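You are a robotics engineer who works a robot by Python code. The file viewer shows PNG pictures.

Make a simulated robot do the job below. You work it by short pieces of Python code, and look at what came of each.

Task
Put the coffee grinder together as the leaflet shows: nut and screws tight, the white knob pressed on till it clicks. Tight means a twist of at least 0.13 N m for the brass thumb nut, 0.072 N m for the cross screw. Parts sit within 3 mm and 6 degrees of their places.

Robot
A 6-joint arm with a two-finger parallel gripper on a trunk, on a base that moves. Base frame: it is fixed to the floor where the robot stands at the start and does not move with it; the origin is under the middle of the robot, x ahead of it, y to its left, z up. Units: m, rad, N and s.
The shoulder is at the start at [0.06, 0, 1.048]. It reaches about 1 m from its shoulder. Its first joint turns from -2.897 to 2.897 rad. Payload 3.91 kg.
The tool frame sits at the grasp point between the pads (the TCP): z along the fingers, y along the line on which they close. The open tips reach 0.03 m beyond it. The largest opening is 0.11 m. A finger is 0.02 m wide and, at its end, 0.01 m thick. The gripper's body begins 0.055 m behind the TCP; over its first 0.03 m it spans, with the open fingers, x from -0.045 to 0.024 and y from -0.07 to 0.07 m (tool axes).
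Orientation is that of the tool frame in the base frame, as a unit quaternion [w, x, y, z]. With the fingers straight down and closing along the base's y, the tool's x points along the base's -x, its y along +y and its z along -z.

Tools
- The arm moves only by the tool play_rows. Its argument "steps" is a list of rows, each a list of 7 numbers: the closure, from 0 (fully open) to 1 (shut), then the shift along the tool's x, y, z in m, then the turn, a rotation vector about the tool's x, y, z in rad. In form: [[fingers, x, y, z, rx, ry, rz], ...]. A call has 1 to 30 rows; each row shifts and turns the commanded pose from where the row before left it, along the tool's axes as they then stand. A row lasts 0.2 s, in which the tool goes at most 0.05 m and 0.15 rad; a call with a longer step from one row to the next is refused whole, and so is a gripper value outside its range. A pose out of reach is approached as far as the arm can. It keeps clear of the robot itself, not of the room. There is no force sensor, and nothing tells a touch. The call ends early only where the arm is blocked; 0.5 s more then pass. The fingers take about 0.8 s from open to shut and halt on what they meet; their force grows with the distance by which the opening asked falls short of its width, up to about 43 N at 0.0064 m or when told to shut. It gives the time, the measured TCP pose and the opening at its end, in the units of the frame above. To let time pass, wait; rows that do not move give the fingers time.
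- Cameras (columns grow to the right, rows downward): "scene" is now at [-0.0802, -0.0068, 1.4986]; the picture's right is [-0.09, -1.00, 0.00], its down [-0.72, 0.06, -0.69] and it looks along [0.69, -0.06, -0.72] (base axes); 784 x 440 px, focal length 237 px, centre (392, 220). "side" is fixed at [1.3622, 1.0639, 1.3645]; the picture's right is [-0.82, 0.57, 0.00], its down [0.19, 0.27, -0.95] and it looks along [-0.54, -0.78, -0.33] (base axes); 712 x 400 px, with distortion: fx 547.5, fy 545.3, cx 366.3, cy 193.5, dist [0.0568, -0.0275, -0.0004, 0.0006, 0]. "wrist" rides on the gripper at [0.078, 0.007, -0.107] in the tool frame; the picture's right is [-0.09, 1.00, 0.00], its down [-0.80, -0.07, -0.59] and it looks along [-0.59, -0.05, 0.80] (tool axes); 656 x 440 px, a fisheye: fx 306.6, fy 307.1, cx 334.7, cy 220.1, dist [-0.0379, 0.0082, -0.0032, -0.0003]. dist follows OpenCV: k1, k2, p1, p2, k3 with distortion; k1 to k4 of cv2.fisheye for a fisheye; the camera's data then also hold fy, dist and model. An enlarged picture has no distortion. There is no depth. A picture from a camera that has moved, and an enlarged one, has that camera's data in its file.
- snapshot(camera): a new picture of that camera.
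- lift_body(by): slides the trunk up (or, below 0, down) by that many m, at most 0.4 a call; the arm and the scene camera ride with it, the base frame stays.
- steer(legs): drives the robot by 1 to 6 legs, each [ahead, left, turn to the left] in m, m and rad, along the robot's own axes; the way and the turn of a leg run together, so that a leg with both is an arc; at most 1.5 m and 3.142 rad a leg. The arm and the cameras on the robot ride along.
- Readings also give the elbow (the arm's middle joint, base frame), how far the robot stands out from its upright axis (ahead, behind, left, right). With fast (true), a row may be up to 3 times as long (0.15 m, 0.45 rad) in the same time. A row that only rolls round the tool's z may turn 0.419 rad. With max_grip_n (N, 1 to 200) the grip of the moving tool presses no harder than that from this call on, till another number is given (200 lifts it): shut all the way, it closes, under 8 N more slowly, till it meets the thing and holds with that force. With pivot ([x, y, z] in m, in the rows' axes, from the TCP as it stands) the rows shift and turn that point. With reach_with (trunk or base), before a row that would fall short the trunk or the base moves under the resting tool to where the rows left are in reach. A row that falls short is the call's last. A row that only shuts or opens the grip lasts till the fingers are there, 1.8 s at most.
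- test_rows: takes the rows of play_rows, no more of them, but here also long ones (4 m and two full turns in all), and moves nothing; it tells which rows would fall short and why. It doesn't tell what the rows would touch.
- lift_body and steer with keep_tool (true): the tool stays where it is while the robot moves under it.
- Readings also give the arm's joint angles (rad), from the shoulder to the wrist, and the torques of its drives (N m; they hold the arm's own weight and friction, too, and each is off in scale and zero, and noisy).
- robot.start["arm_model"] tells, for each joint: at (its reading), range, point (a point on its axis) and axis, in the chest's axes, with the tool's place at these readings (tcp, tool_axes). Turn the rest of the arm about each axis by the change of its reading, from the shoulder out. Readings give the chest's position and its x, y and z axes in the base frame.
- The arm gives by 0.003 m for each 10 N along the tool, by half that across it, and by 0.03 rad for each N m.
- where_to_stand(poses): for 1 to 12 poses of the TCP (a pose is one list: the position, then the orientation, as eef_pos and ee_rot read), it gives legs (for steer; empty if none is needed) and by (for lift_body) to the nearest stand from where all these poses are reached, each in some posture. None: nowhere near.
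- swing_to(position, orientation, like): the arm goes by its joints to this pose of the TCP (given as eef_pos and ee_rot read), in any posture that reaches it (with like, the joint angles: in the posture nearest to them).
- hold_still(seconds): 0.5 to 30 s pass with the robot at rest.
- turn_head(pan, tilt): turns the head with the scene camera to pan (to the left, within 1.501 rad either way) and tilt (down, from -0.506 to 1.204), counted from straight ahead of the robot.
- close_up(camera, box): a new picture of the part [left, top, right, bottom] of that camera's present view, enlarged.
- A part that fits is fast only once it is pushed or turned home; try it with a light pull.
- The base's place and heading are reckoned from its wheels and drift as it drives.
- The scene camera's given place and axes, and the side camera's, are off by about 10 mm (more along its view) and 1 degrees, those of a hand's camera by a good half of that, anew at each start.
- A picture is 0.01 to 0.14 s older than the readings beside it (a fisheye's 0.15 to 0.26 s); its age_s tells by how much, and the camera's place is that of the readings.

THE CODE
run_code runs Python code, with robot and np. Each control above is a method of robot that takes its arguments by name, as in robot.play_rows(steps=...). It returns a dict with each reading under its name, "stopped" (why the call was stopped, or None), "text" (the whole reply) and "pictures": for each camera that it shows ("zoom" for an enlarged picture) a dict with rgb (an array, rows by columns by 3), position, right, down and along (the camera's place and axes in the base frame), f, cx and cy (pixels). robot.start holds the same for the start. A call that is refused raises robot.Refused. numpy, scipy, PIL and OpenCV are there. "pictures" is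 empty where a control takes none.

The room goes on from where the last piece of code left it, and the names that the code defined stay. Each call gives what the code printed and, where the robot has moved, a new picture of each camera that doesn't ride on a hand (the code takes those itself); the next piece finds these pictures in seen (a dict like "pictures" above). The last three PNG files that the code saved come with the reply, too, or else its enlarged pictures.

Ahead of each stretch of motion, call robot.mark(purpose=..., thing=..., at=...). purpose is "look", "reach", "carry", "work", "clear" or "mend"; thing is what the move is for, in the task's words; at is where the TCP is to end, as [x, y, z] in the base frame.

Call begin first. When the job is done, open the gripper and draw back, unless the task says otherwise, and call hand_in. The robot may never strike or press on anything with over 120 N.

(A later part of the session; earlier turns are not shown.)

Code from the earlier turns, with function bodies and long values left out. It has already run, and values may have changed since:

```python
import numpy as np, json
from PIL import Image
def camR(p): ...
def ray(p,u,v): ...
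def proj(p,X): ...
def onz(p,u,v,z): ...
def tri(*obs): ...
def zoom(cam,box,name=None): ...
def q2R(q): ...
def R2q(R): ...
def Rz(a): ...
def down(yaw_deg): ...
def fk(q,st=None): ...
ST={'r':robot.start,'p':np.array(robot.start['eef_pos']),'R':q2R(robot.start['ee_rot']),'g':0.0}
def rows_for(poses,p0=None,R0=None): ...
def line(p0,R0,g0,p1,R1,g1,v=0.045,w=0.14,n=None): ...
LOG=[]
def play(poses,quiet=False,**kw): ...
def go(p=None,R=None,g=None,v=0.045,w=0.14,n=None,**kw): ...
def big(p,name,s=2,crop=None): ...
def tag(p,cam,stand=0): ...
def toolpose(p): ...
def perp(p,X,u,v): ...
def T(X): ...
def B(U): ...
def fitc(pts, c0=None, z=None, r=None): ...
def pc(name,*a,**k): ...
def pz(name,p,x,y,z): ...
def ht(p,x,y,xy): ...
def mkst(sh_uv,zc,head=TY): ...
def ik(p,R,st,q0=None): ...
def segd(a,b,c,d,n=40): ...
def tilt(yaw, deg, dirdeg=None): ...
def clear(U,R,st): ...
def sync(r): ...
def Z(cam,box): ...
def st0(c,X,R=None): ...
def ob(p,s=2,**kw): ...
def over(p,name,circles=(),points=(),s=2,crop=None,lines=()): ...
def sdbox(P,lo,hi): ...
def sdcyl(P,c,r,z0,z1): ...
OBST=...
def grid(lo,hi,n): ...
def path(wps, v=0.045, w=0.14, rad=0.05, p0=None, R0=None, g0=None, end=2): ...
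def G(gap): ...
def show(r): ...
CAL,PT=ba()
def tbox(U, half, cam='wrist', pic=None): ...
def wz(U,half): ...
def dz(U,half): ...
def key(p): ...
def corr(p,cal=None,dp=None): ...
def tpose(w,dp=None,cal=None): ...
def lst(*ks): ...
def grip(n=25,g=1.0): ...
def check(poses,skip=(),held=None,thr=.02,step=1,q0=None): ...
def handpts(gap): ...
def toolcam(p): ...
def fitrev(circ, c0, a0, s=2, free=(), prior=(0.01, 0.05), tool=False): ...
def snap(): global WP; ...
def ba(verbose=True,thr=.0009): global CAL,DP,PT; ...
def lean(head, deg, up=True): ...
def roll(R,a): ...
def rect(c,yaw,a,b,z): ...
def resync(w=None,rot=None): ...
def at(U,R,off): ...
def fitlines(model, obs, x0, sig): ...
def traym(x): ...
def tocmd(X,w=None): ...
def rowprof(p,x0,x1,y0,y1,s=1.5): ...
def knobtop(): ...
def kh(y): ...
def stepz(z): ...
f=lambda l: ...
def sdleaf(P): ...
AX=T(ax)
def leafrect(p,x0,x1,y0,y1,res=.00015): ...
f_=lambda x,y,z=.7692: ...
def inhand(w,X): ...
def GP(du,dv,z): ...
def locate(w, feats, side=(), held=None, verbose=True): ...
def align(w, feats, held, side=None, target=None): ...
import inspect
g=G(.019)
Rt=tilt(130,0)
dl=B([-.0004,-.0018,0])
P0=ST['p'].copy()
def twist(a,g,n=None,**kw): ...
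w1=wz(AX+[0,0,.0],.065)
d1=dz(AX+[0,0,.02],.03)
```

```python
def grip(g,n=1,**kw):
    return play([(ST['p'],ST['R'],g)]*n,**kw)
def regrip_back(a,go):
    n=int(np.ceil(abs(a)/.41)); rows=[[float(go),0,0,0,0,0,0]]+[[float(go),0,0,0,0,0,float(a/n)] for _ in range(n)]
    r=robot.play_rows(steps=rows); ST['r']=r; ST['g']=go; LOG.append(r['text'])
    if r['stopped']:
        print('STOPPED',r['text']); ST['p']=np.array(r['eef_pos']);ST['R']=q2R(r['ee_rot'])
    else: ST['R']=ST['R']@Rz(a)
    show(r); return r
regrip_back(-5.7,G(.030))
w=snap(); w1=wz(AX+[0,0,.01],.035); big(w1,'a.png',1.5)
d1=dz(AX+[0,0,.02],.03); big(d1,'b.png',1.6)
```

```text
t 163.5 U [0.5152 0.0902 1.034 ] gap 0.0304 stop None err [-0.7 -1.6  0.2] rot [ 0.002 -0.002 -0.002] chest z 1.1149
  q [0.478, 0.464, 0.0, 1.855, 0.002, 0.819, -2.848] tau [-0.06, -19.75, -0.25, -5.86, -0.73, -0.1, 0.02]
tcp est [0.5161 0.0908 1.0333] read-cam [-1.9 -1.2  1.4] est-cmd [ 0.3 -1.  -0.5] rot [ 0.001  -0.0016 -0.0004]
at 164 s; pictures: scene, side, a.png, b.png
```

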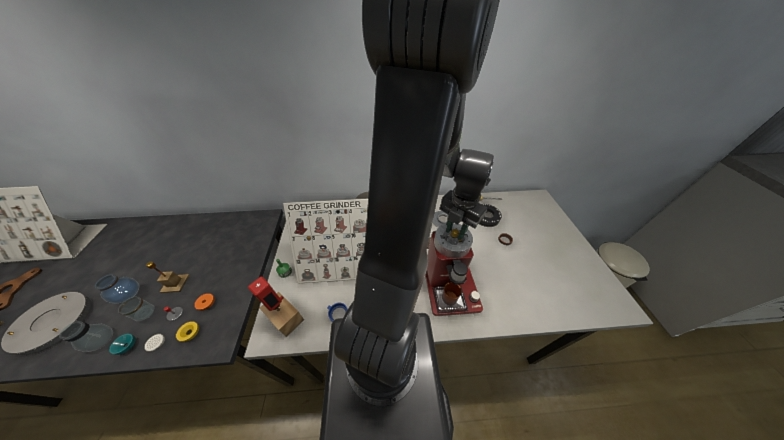

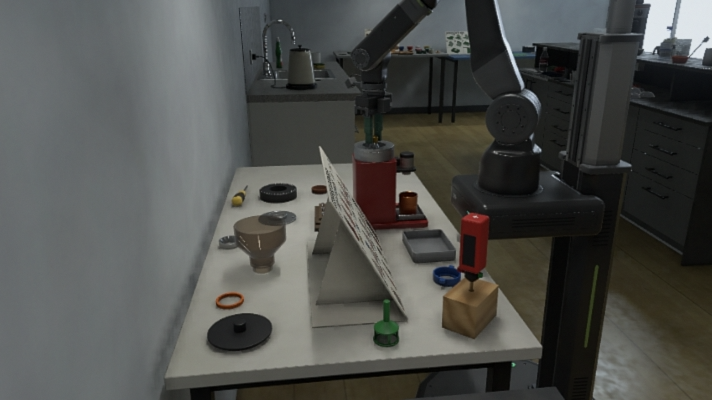

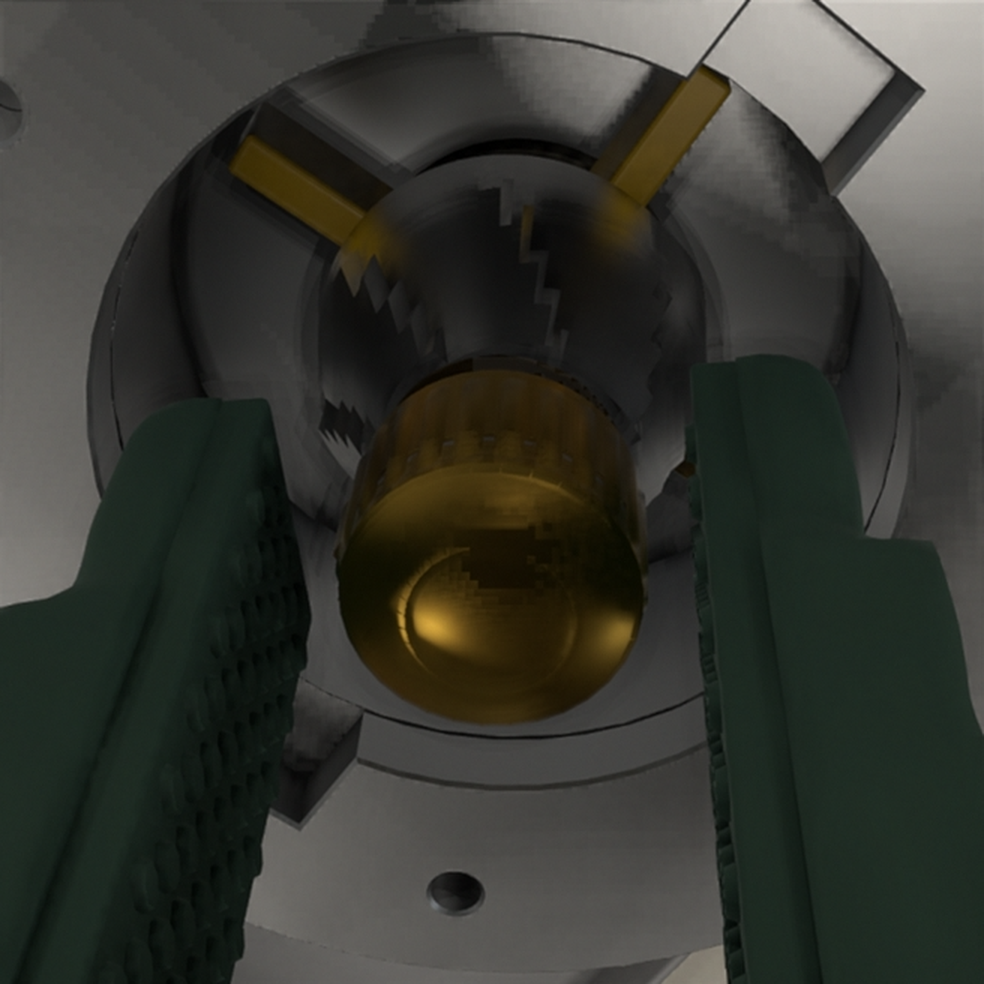

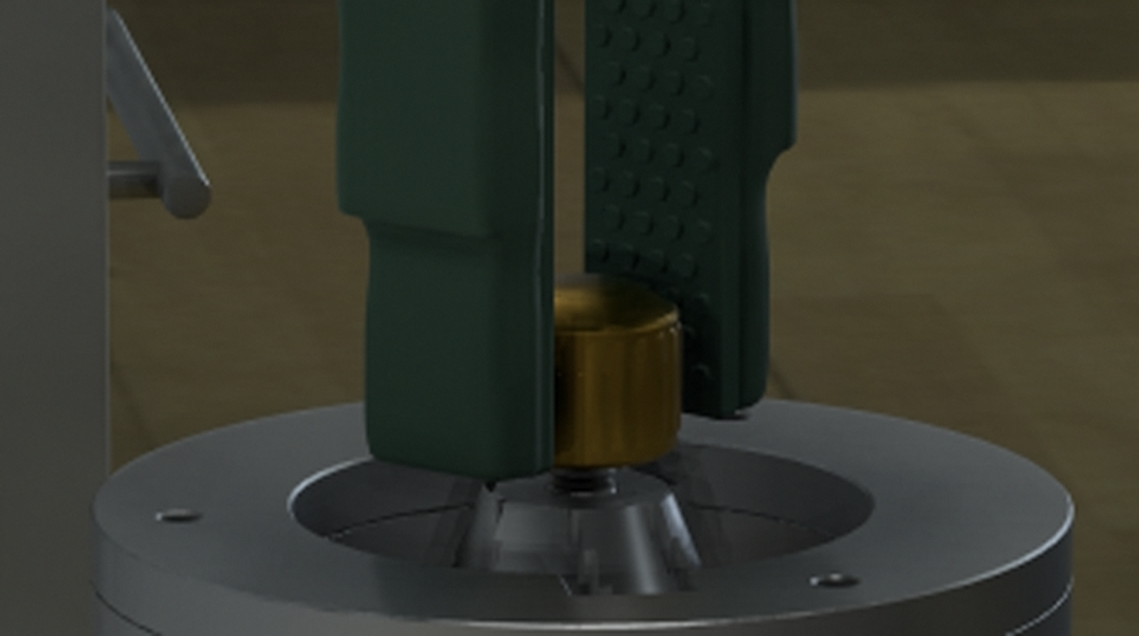

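```python
def stroke(sh,a=5.7,gc=G(.019),**kw):
    R=ST['R']; d=R.T@np.array(sh); n=int(np.ceil(abs(a)/.41))
    rows=[[gc,*map(float,d),0,0,0],[gc,0,0,0,0,0,0]]+[[gc,0,0,0,0,0,float(a/n)] for _ in range(n)]
    r=robot.play_rows(steps=rows,**kw); ST['r']=r; ST['g']=gc; LOG.append(r['text'])
    if r['stopped']:
        print('STOPPED',r['text']); ST['p']=np.array(r['eef_pos']);ST['R']=q2R(r['ee_rot'])
    else: ST['R']=R@Rz(a); ST['p']=ST['p']+np.array(sh)
    show(r); return r
ims=[]
for i,sh in enumerate([B([-.0012,.0005,0]),B([0,0,-.0011]),B([0,0,-.0011])]):
    r=stroke(sh)
    if r['stopped'] or abs(r['joint torques'][6])>.12: break
    r=regrip_back(-5.7,G(.030))
    d1=dz(AX+[0,0,.02],.03); ims.append(d1['rgb'][120:360,200:520])
    if r['stopped']: break
Image.fromarray(np.hstack(ims)).resize((len(ims)*512,384),Image.LANCZOS).save('a.png')
big(d1,'b.png',1.6)
```

```text
t 167.1 U [0.514  0.0901 1.0324] gap 0.0211 stop None err [-0.7 -2.1 -1.4] rot [-0.004 -0.001 -0.008] chest z 1.1149
  q [0.476, 0.464, 0.0, 1.864, -0.005, 0.81, 2.866] tau [-1.6, -20.32, -0.39, -6.78, 0.02, -0.02, 0.05]
t 171.0 U [0.5139 0.0894 1.0324] gap 0.0301 stop None err [-0.8 -2.9 -1.4] rot [-0.003 -0.004  0.006] chest z 1.1149
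  q [0.478, 0.463, 0.0, 1.862, -0.002, 0.813, -2.852] tau [0.12, -19.04, -0.33, -6.48, -0.74, -0.06, 0.07]
t 175.2 U [0.5148 0.0891 1.0316] gap 0.0215 stop None err [ 0.2 -3.2 -1.1] rot [-0.004 -0.003 -0.008] chest z 1.1148
  q [0.476, 0.464, 0.0, 1.864, -0.003, 0.806, 2.862] tau [-0.54, -24.57, -0.27, -7.44, -1.05, 0.15, -0.05]
t 179.8 U [0.5139 0.0893 1.0318] gap 0.0303 stop None err [-0.7 -3.  -0.9] rot [ 0.004 -0.003 -0.002] chest z 1.1149
  q [0.482, 0.468, 0.0, 1.861, 0.002, 0.813, -2.852] tau [-0.09, -20.29, -0.34, -6.33, -0.82, -0.08, 0.04]
t 183.3 U [0.5134 0.0898 1.0291] gap 0.0216 stop None err [-1.2 -2.4 -2.5] rot [-0.004 -0.003  0.001] chest z 1.1149
  q [0.478, 0.468, 0.0, 1.868, -0.003, 0.801, 2.855] tau [-0.2, -20.69, -0.4, -5.45, -0.54, 0.18, 0.01]
t 187.2 U [0.5136 0.0913 1.0315] gap 0.0301 stop None err [-1.1 -1.  -0.1] rot [-0.004 -0.001  0.003] chest z 1.1149
  q [0.478, 0.464, 0.0, 1.866, -0.002, 0.806, -2.848] tau [0.04, -20.29, -0.3, -6.12, -0.75, -0.03, 0.09]
at 187 s; pictures: scene, side, a.png, b.png
```

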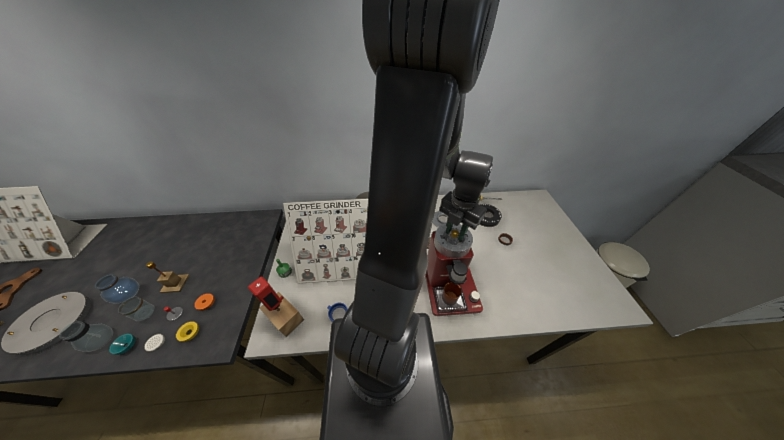

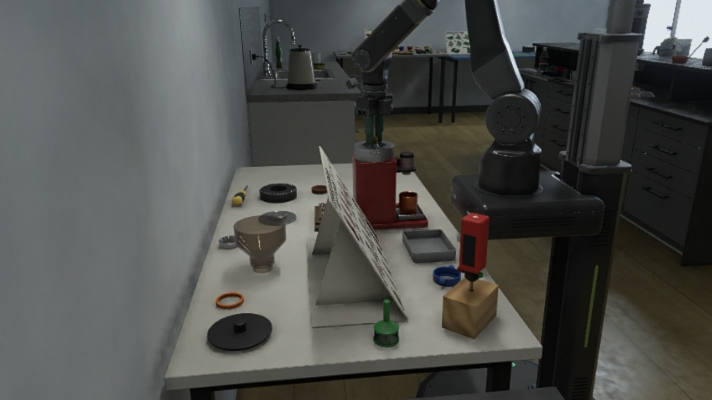

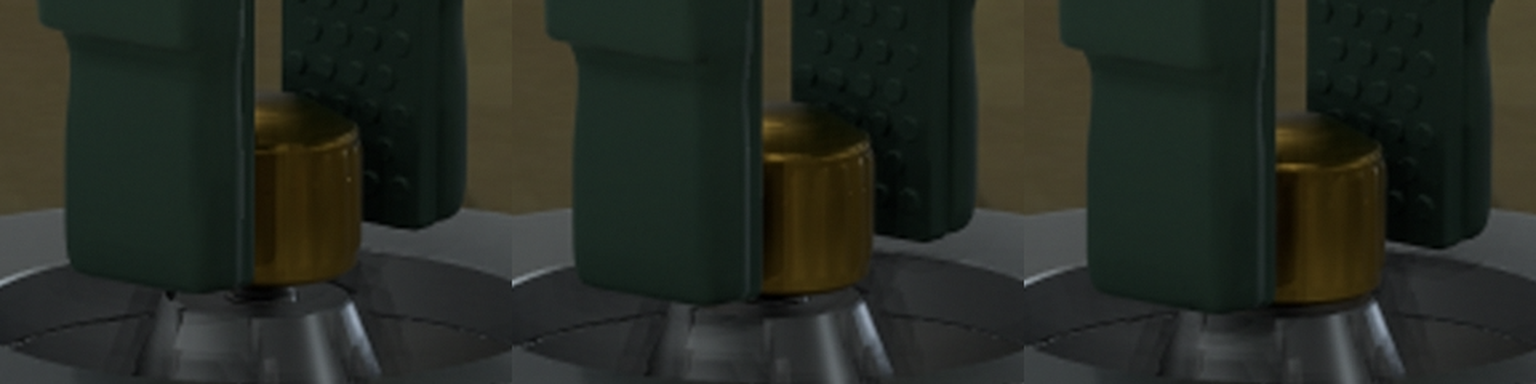

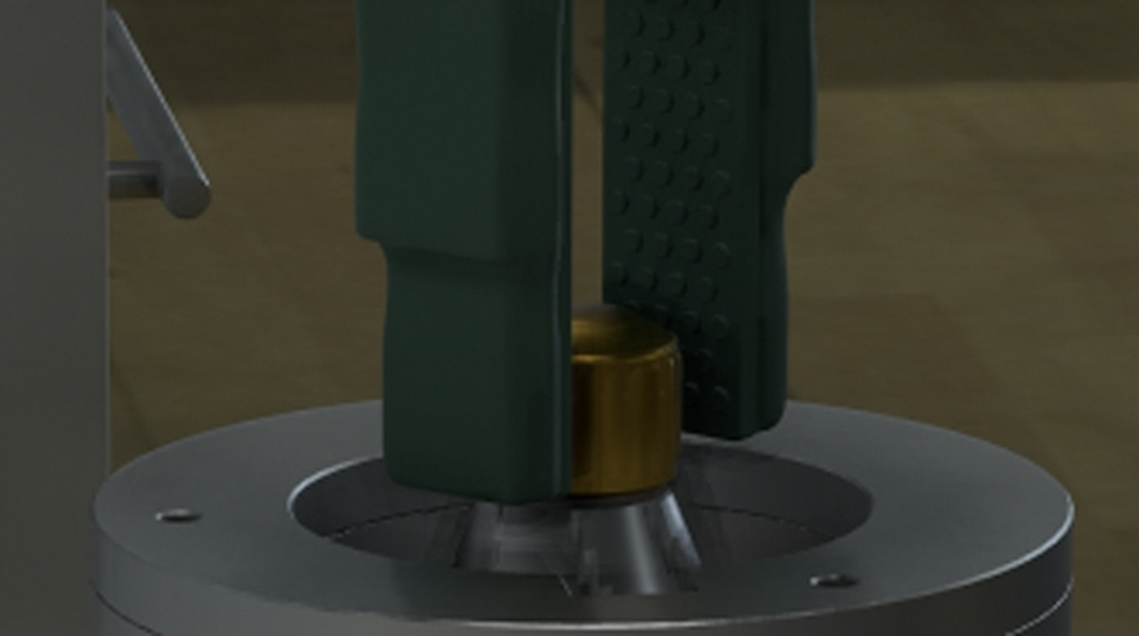

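```python
r=stroke(B([.0003,0,-.0011]))
d1=dz(AX+[0,0,.02],.03); big(d1,'b.png',1.6)
print([round(robot.snapshot(camera='wrist').get('joint torques',[0]*7)[6],3) for _ in range(5)])
```

```text
t 190.8 U [0.5146 0.0909 1.0299] gap 0.0214 stop None err [-0.4 -1.4 -0.6] rot [-0.002 -0.002  0.003] chest z 1.1149
  q [0.478, 0.469, 0.0, 1.866, -0.002, 0.801, 2.852] tau [0.24, -21.05, -0.33, -5.47, -0.5, 0.18, 0.16]
[0, 0, 0, 0, 0]
at 191 s; pictures: scene, side, b.png
```

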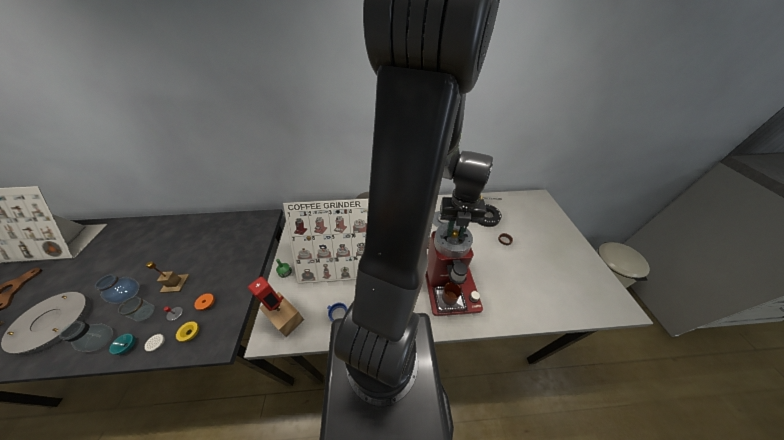

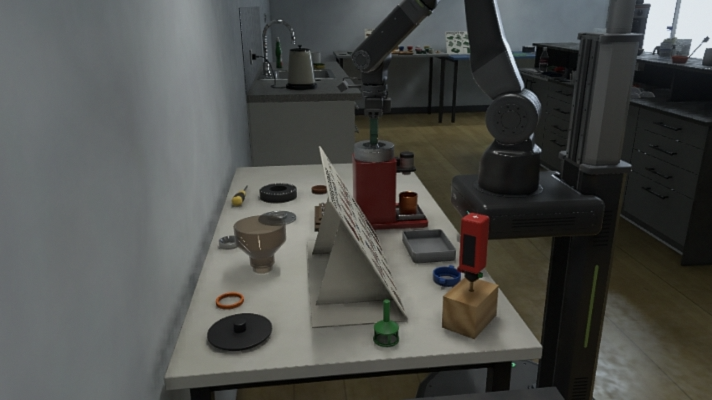

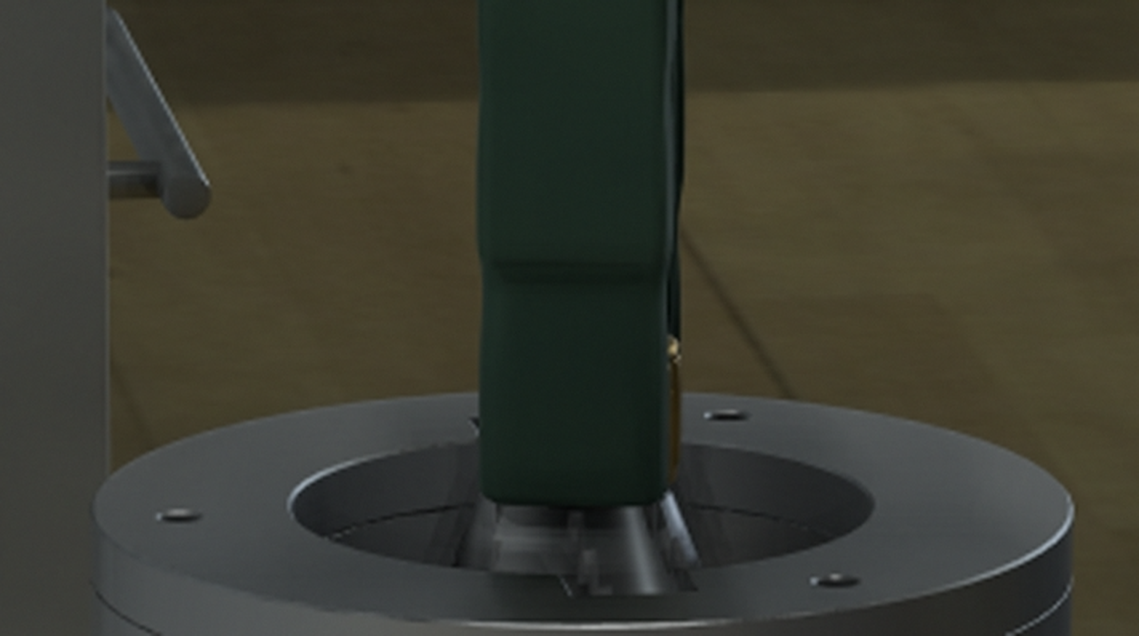

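```python
w=snap(); wa=wz(AX+[0,0,.01],.018); bx=tbox(AX+[0,0,.01],.018,pic=WP)
r=twist(.11,G(.019))
w=snap(); wb=Z('wrist',bx)
im=np.hstack([wa['rgb'],wb['rgb']]).astype(float); im=255*(im/255)**.6
Image.fromarray(im.astype(np.uint8)).save('a.png')
```

```text
tcp est [0.5147 0.0909 1.0297] read-cam [-0.2  0.   0.3] est-cmd [-0.3 -1.4 -0.8] rot [-0.0031 -0.0035  0.0007]
t 191.6 U [0.5144 0.0909 1.03  ] gap 0.0214 stop None err [-0.6 -1.4 -0.5] rot [-0.004 -0.002 -0.002] chest z 1.1149
  q [0.478, 0.469, 0.0, 1.864, -0.002, 0.805, 2.965] tau [-0.86, -20.15, -0.23, -7.44, -0.55, -0.2, 0.05]
tcp est [0.514  0.0913 1.0302] read-cam [ 0.8 -0.9 -0.4] est-cmd [-1.  -0.9 -0.3] rot [-0.0023 -0.0007 -0.0042]
at 192 s; pictures: scene, side, a.png
```

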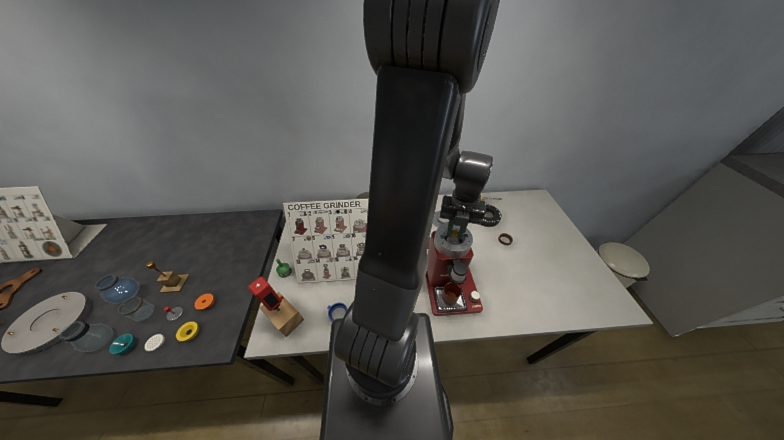

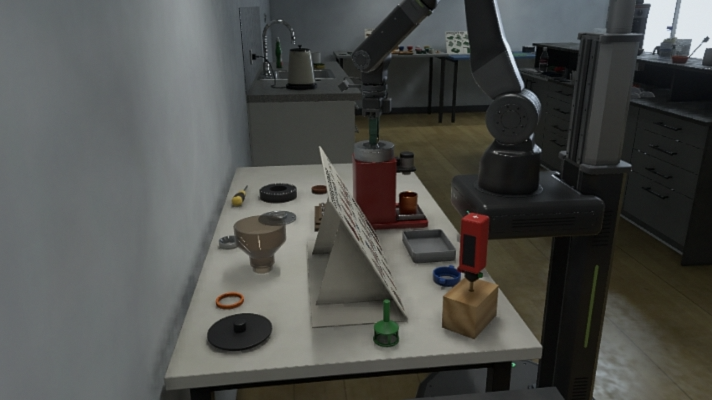

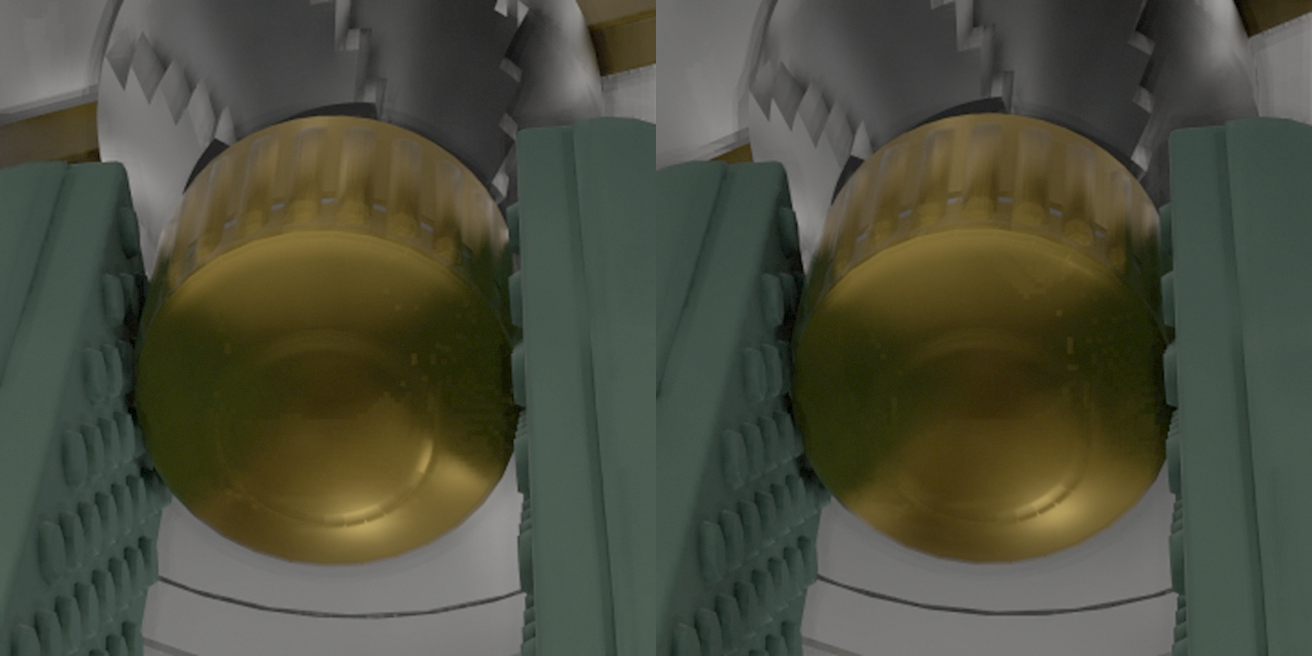

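```python
regrip_back(-1.2,G(.030))
R=ST['R']; gc=G(.0172)
grip(gc,1)
w=snap(); bx=tbox(AX+[0,0,.01],.018,pic=WP); wa=Z('wrist',bx)
r=twist(.38,gc,n=3)
w=snap(); wb=Z('wrist',bx)
im=np.hstack([wa['rgb'],wb['rgb']]).astype(float); im=255*(im/255)**.6
Image.fromarray(im.astype(np.uint8)).save('a.png')
```

```text
t 193.3 U [0.514  0.0911 1.0296] gap 0.0301 stop None err [-1.  -1.1 -0.9] rot [0.002 0.001 0.001] chest z 1.1149
  q [0.48, 0.469, 0.0, 1.864, 0.0, 0.806, 1.759] tau [-0.2, -19.16, -0.25, -5.98, -0.69, -0.07, 0.05]
t 194.2 U [0.5148 0.0912 1.0301] gap 0.0209 stop None err [-0.1 -1.  -0.4] rot [ 0.001 -0.002  0.004] chest z 1.115
  q [0.48, 0.471, 0.0, 1.861, 0.002, 0.81, 1.756] tau [0.98, -18.34, -0.42, -5.74, -1.1, 0.03, 0.05]
tcp est [0.515  0.0913 1.0303] read-cam [-0.4 -0.1 -0.5] est-cmd [ 0.1 -1.  -0.2] rot [ 0.0013 -0.0022  0.0028]
t 195.2 U [0.5149 0.0911 1.0299] gap 0.0214 stop None err [-0.  -1.2 -0.6] rot [-0.003  0.001  0.003] chest z 1.1149
  q [0.476, 0.469, 0.0, 1.864, -0.002, 0.805, 2.142] tau [-0.19, -19.47, -0.4, -4.59, -0.22, 0.15, 0.19]
tcp est [0.5145 0.0904 1.0299] read-cam [0.8 1.3 0.1] est-cmd [-0.4 -1.8 -0.6] rot [-0.0027  0.0005  0.0036]
at 195 s; pictures: scene, side, a.png
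```

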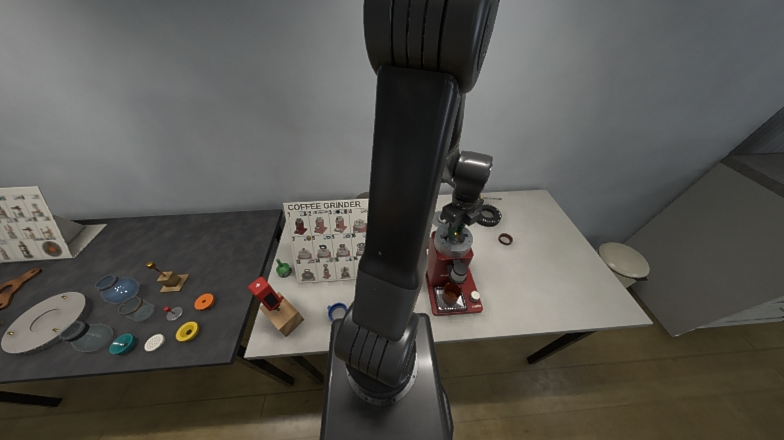

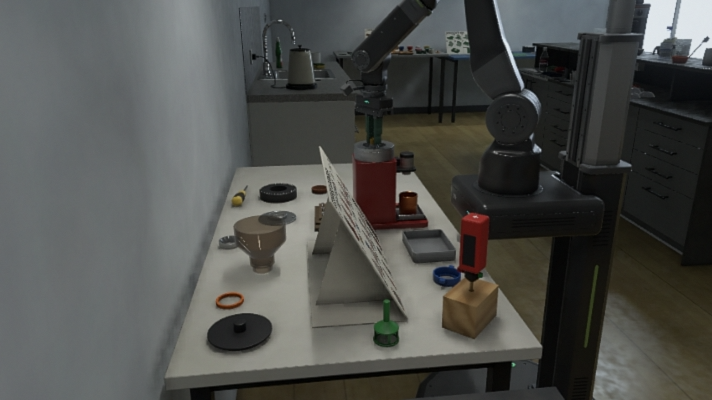

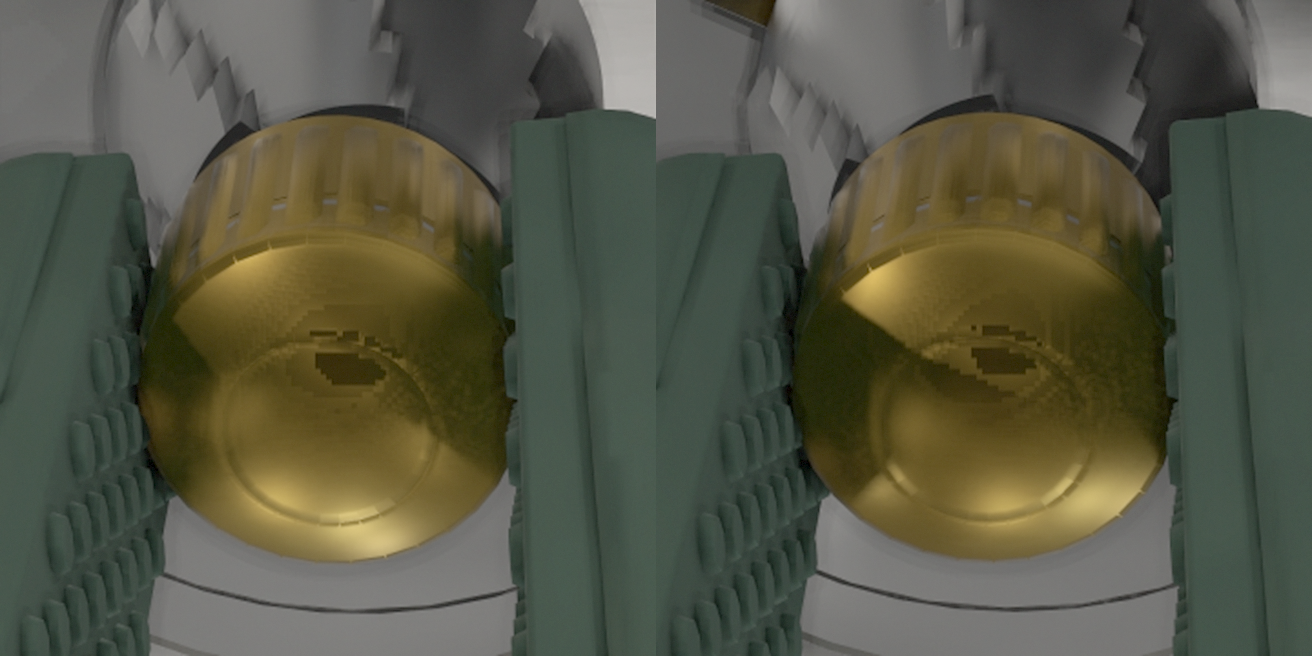

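```python
gc=G(.014)
rows=[[gc,0,0,0,0,0,0]]+[[gc,0,0,0,0,0,.06]]*3
r=robot.play_rows(steps=rows,max_grip_n=38); ST['r']=r; ST['g']=gc; ST['R']=ST['R']@Rz(.18); show(r)
w=snap(); wc=Z('wrist',bx)
im=np.hstack([wb['rgb'],wc['rgb']]).astype(float); im=255*(im/255)**.6
Image.fromarray(im.astype(np.uint8)).save('a.png')
s1=Z('scene',tbox(np.array([.393,.467,.77]),.06,pic=seen['scene'])) if False else None
d2=dz(np.array([.393,.467,.77]),.05); big(d2,'b.png',1.6)
```

```text
t 196.3 U [0.5146 0.0894 1.0304] gap 0.021 stop None err [-0.3 -2.8 -0.1] rot [0.    0.    0.007] chest z 1.1149
  q [0.476, 0.469, 0.0, 1.862, -0.003, 0.806, 2.321] tau [-0.19, -20.39, -0.38, -5.09, -0.43, 0.29, 0.09]
tcp est [0.5144 0.0899 1.0301] read-cam [ 0.5 -0.9  0.7] est-cmd [-0.6 -2.4 -0.4] rot [-0.0014  0.0017  0.0036]
at 196 s; pictures: scene, side, a.png, b.png
```

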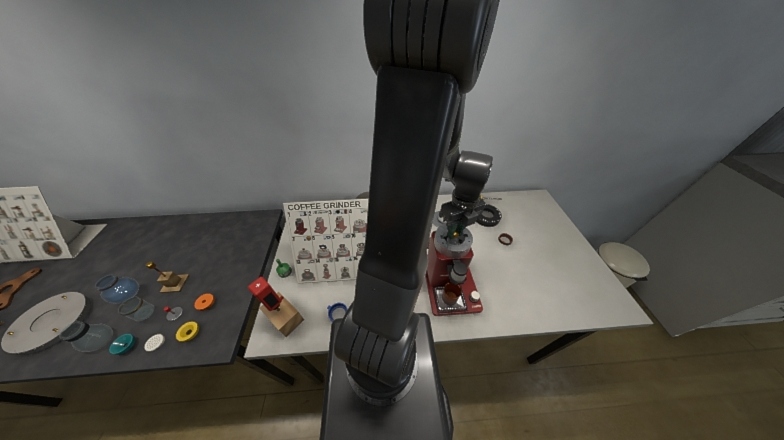

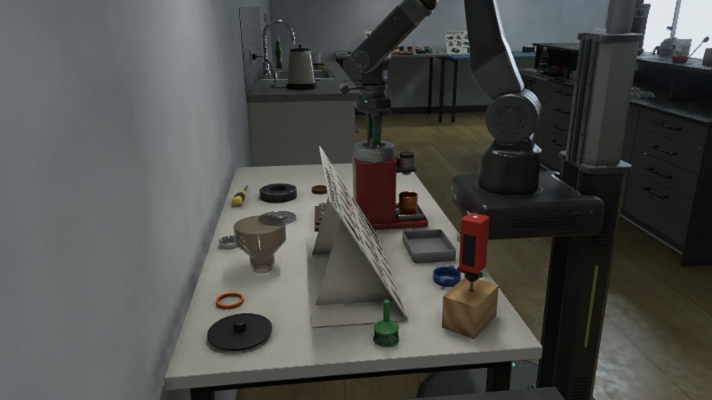

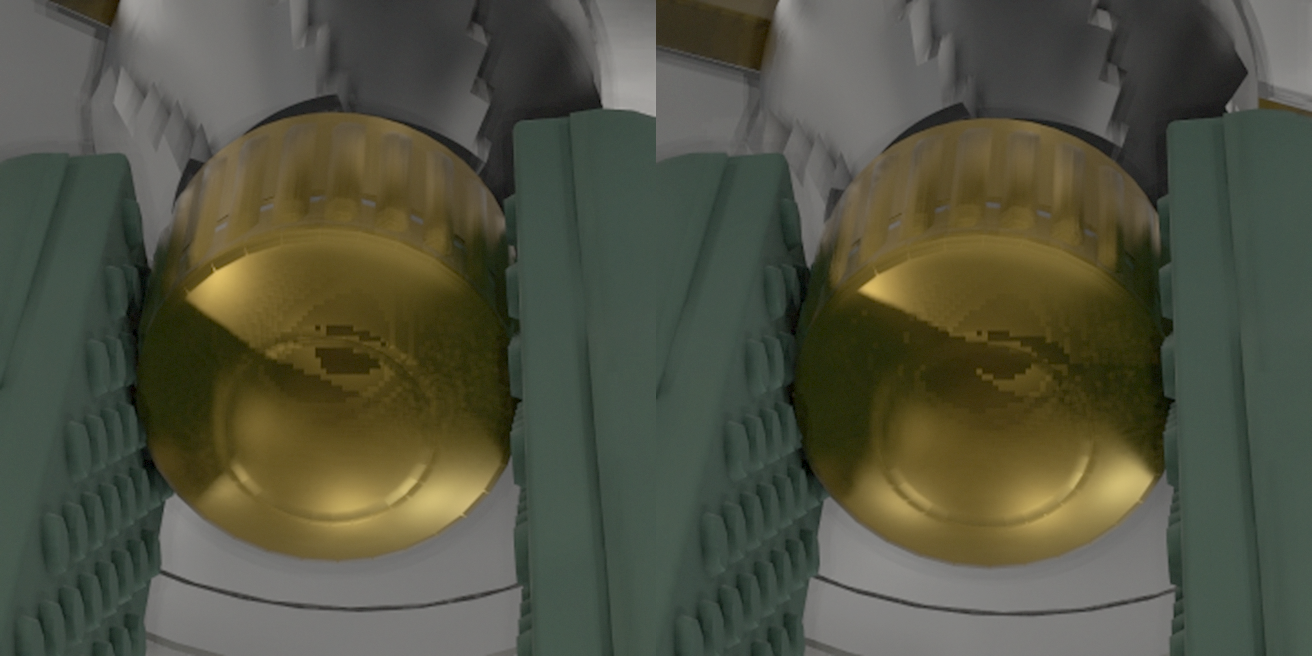

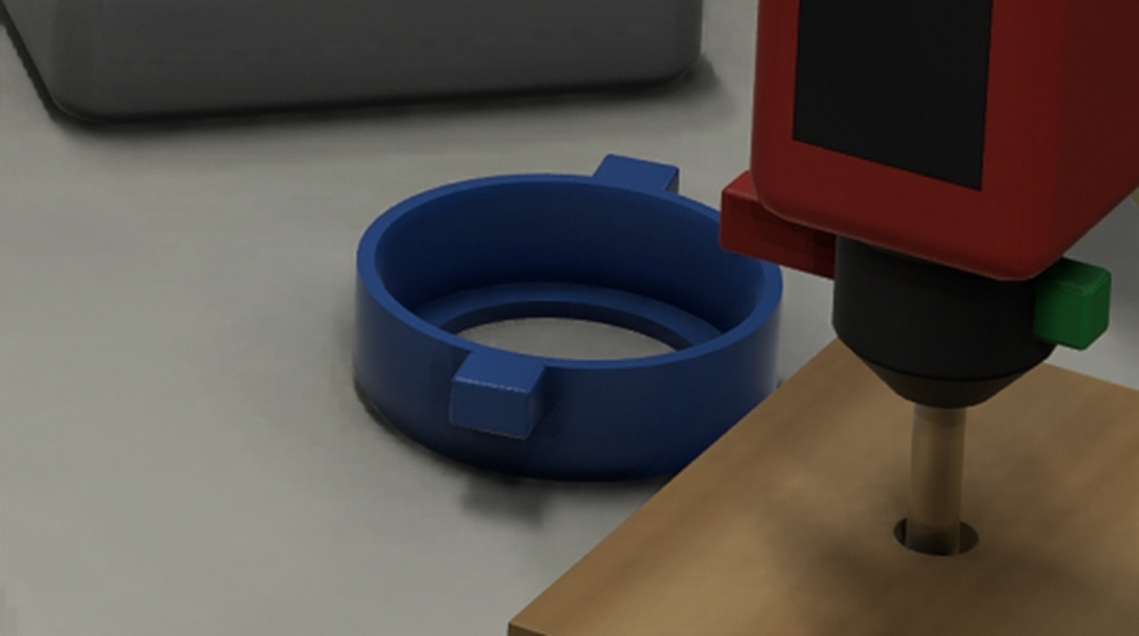

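```python
s=1.6
cb,ab,hrb=fitrev([[d2,0,.0325,[(358,385),(400,440),(480,471),(580,483),(660,474)]],[d2,.019,.0325,[(357,258),(400,203),(470,180),(540,173),(700,202),(782,285),(740,337),(620,368),(420,332)]],[d2,.019,.029,[(377,255),(420,208),(480,187),(560,181),(690,211),(763,285),(720,335),(600,361),(440,329)]]],B([.393,.467,.76]),[0,0,1],s=s,free=[(0,'r'),(1,'h'),(1,'r'),(2,'h'),(2,'r')],prior=(np.array([.005,.005,.0002]),.002))
q=corr(d2); zt=.76+hrb[1][0]
P=[T(onz(q,x/s,y/s,zt)) for x,y in [(452,377),(531,392),(608,154),(678,166)]]
print(np.array(P)); m1=(P[0]+P[1])/2; m2=(P[2]+P[3])/2
print('tab dir',np.degrees(np.arctan2(*(m1-m2)[[1,0]])),'len',np.linalg.norm(m1-m2),'w',np.linalg.norm(P[0]-P[1]),np.linalg.norm(P[2]-P[3]),(m1+m2)/2)
print('tab h',[ (z,(proj(q,B(P[1])-[0,0,z])[0]*s).round(0)) for z in (.006,.007,.008)])
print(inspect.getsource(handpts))
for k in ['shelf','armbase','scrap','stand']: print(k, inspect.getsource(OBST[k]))
```

```text
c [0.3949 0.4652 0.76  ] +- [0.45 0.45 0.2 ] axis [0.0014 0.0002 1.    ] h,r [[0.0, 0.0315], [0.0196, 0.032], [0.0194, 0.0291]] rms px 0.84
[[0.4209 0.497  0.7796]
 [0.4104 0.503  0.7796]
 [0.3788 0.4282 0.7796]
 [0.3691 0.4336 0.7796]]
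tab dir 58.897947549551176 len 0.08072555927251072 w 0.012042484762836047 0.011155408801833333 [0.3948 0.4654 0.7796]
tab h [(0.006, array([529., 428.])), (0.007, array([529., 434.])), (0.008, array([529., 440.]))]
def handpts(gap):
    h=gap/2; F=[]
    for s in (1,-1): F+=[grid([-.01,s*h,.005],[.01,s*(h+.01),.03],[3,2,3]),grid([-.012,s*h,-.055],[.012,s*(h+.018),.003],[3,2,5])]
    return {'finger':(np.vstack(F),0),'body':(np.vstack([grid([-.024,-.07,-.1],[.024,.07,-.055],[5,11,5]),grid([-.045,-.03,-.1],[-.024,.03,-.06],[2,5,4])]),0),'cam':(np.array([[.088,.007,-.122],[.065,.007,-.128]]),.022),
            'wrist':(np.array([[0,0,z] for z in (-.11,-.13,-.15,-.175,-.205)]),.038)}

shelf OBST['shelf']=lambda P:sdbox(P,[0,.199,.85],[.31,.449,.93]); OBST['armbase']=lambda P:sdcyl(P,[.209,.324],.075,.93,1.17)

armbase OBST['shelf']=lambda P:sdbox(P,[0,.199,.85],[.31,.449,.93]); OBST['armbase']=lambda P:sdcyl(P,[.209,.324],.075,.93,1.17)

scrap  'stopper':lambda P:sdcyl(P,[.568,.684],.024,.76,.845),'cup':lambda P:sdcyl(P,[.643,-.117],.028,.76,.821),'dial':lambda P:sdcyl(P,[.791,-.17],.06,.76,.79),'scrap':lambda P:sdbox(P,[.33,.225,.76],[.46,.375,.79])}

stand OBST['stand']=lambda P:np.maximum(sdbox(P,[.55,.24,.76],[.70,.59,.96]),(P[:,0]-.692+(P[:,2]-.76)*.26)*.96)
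at 196 s; pictures: none, as the robot has not moved
```

```python
OBST['nut']=lambda P:sdcyl(P,[AX[0],AX[1]],.011,.99,1.017)
U0=T(ST['p']); R0=ST['R'].copy(); Rb=tilt(-121,0)
tb=np.array([.3949,.4652+.002,.8046])
pp=path([([U0[0],U0[1],1.075],R0,G(.030)),([.45,.25,1.06],tilt(-140,0),G(.078)),([.405,.45,.96],Rb,G(.078)),(tb+[0,0,.028],Rb,G(.078))],rad=.04)
q=check(pp,thr=.03)
check(path([(tb,Rb,G(.078))],p0=pp[-1][0],R0=Rb),q0=q,thr=.03)
for p in pp: print(T(p[0]).round(3), round(p[2],3))
```

```text
n 15 close: {('finger', 'head'): (0.028, 0), ('finger', 'shaft'): (0.019, 0), ('finger', 'nut'): (0.008, 0)} 
 qmin [-0.95  0.16  0.    1.84 -0.02 -0.18  2.32] qmax [0.47 1.02 0.   2.34 0.06 0.91 3.05] maxstep 0.17
n 1 close: {('finger', 'table'): (0.014, 0)} 
 qmin [-0.95  1.13  0.    2.27  0.01 -0.26  3.05] qmax [-0.95  1.13  0.    2.27  0.01 -0.26  3.05] maxstep 0
[0.515 0.093 1.055] 0.727
[0.502 0.125 1.072] 0.291
[0.486 0.162 1.068] 0.291
[0.471 0.199 1.065] 0.291
[0.456 0.237 1.06 ] 0.291
[0.445 0.273 1.048] 0.291
[0.437 0.309 1.03 ] 0.291
[0.429 0.345 1.013] 0.291
[0.421 0.38  0.995] 0.291
[0.413 0.416 0.977] 0.291
[0.406 0.445 0.951] 0.291
[0.401 0.456 0.913] 0.291
[0.398 0.462 0.873] 0.291
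[0.396 0.465 0.846] 0.291
[0.395 0.467 0.833] 0.291
at 196 s; pictures: none, as the robot has not moved
```

```python
Rb=tilt(-113,0)
pp=path([([U0[0],U0[1],1.075],R0,G(.030)),([.45,.25,1.06],tilt(-140,0),G(.078)),([.405,.45,.96],Rb,G(.078)),(tb+[0,0,.025],Rb,G(.078))],rad=.04)
q=check(pp,thr=.03)
robot.mark(purpose='clear',thing='brass thumb nut',at=B([U0[0],U0[1],1.07]).tolist())
grip(G(.030),1,max_grip_n=200)
robot.mark(purpose='reach',thing='blue carrier ring',at=B(tb).tolist())
play(pp)
w=snap(); w1=wz(np.array([.3949,.4652,.775]),.055)
cb=B([.3949,.4652,.76])
over(w1,'a.png',circles=[(cb,.032),(cb+[0,0,.0196],.032),(cb+[0,0,.0196],.029)],s=1.5)
d1=dz(AX+[0,0,.02],.03); big(d1,'b.png',1.6)
```

```text
n 15 close: {('finger', 'head'): (0.028, 0), ('finger', 'shaft'): (0.019, 0), ('finger', 'nut'): (0.008, 0), ('body', 'shelf'): (0.023, 12)} 
 qmin [-0.95  0.16  0.    1.84 -0.02 -0.19  2.32] qmax [0.47 1.03 0.   2.35 0.04 0.91 2.91] maxstep 0.18
t 197.0 U [0.5146 0.0921 1.0311] gap 0.0301 stop None err [-0.3 -0.1  0.6] rot [-0.002 -0.001 -0.003] chest z 1.115
  q [0.476, 0.469, 0.0, 1.862, -0.002, 0.808, 2.33] tau [-0.4, -20.12, -0.42, -6.39, -0.74, 0.03, 0.07]
t 200.7 U [0.3954 0.4691 0.8343] gap 0.0778 stop None err [0.5 1.9 4.7] rot [-0.006 -0.003 -0.002] chest z 1.1151
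  q [-0.949, 1.014, 0.0, 2.3, 0.031, -0.171, 2.892] tau [-0.81, -19.48, -0.41, 2.93, 0.07, -0.07, 0.07]
tcp est [0.3951 0.4691 0.8335] read-cam [ 0.5 -0.1  1.6] est-cmd [0.2 1.9 3.9] rot [-0.0043 -0.0051 -0.0051]
at 201 s; pictures: scene, side, a.png, b.png
```

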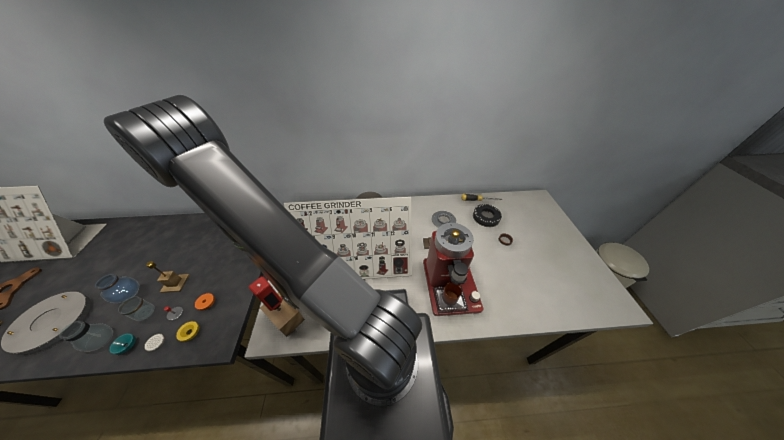

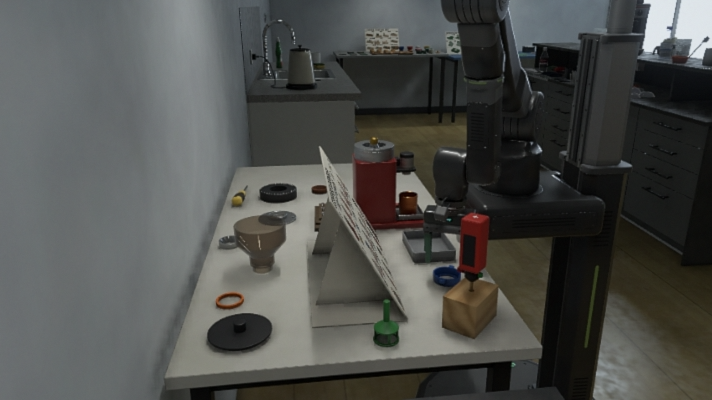

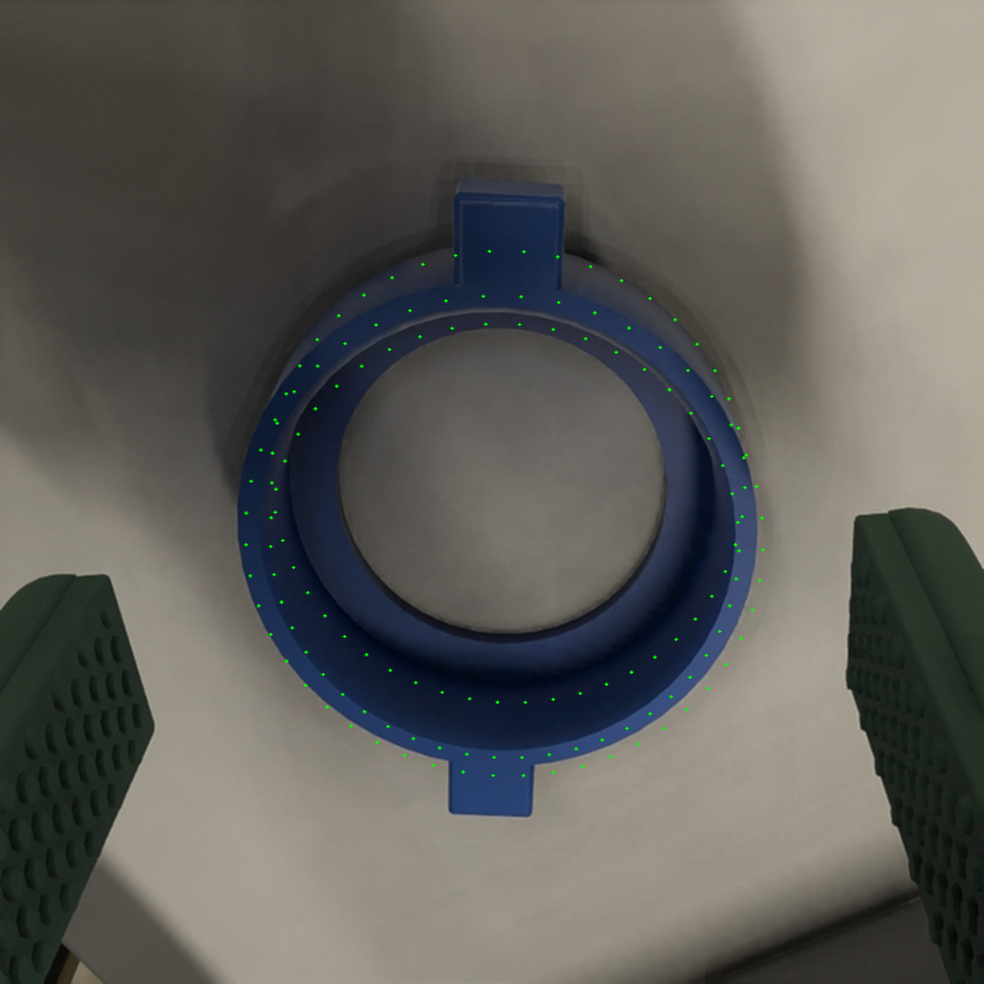

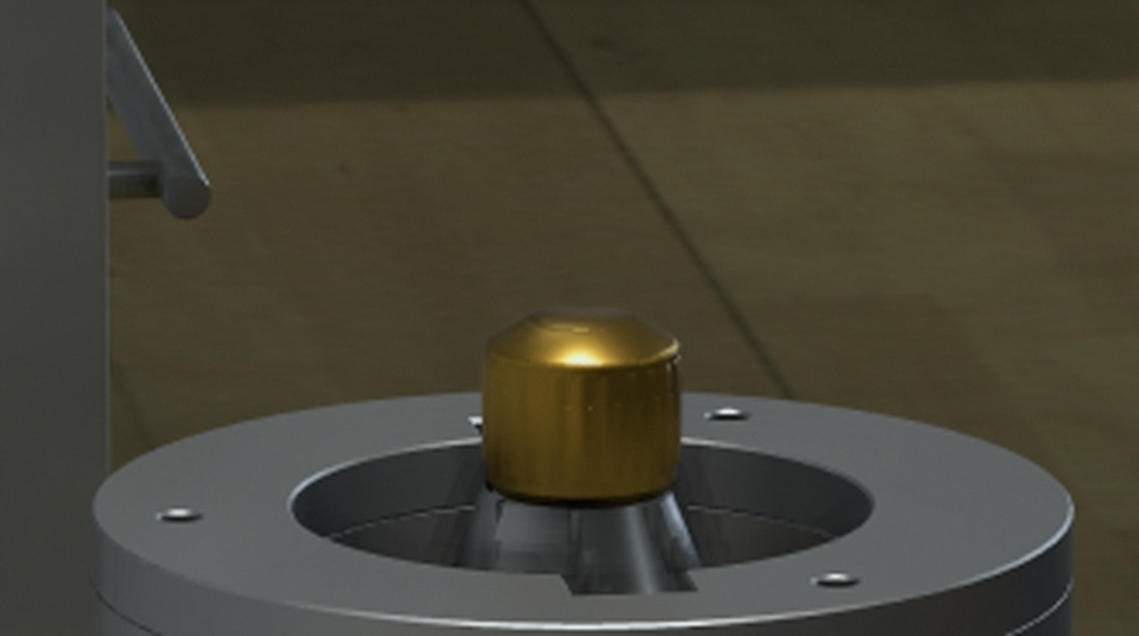

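```python
print(ST['r']['text'])
cb,ab,hrb=fitrev([[w1,0,.032,[(445,248),(380,272),(600,260),(680,310),(320,322)]],[w1,.0196,.032,[(238,510),(280,388),(380,305),(440,287),(580,292),(690,362),(757,530),(700,682),(560,760),(420,757),(290,665)]],[w1,.0196,.029,[(261,520),(310,385),(400,325),(500,310),(620,338),(700,418),(735,530),(690,662),(500,749),(320,660)]]],cb,[0,0,1],s=1.5,prior=(np.array([.005,.005,.001]),.004),free=[(1,'r'),(2,'r')])
q=corr(w1); zt=cb[2]+.0196
P=[T(onz(q,x/1.5,y/1.5,zt)) for x,y in [(455,193),(564,198),(449,813),(532,816)]]
m1=(P[0]+P[1])/2; m2=(P[2]+P[3])/2
print('tab dir',np.degrees(np.arctan2(*(m1-m2)[[1,0]])),'len',np.linalg.norm(m1-m2),'w',np.linalg.norm(P[0]-P[1]),np.linalg.norm(P[2]-P[3]),(m1+m2)/2)
tb=tocmd(cb+[0,0,.0196-.0055+.03]); print(tb)
print(robot.test_rows(steps=rows_for(path([(tb,Rb,G(.078))],v=.02)))['text'])
```

```text
time_s: 200.7
eef_pos: [0.5673, 0.2335, 0.8343]
ee_rot: [0.003, 0.941, 0.337, -0.001]
finger_gap: 0.0778
joint angles: [-0.949, 1.014, 0.0, 2.3, 0.031, -0.171, 2.892]
joint torques: [-0.81, -19.48, -0.41, 2.93, 0.07, -0.07, 0.07]
elbow: [0.6373, 0.342, 1.386]
joints allow a turn about the tool's z of: [0.0, -1.92]
trunk travel left (down, up): [-0.53, 0.01]
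robot x, y, heading: [0.2816, 0.2192, -0.477]
stands out: [0.335, 0.28, 0.359, 0.28]
chest position: [0.2822, 0.2176, 1.1151]
chest axes: [[0.887, -0.4618, -0.0004], [0.4618, 0.887, -0.0011], [0.0009, 0.0008, 1.0]]
head pan, tilt: [-0.086, 0.81]
c [0.3949 0.4665 0.759 ] +- [0.15 0.1  0.41] axis [-0.0023  0.0037  1.    ] h,r [[0.0, 0.032], [0.0196, 0.0322], [0.0196, 0.0293]] rms px 1.58
tab dir 58.78281483554136 len 0.08144698829660957 w 0.01163273361764676 0.011794639737543708 [0.3948 0.4668 0.7786]
[0.3947 0.4645 0.7992]
every row is in reach
at 201 s; pictures: scene, side
```

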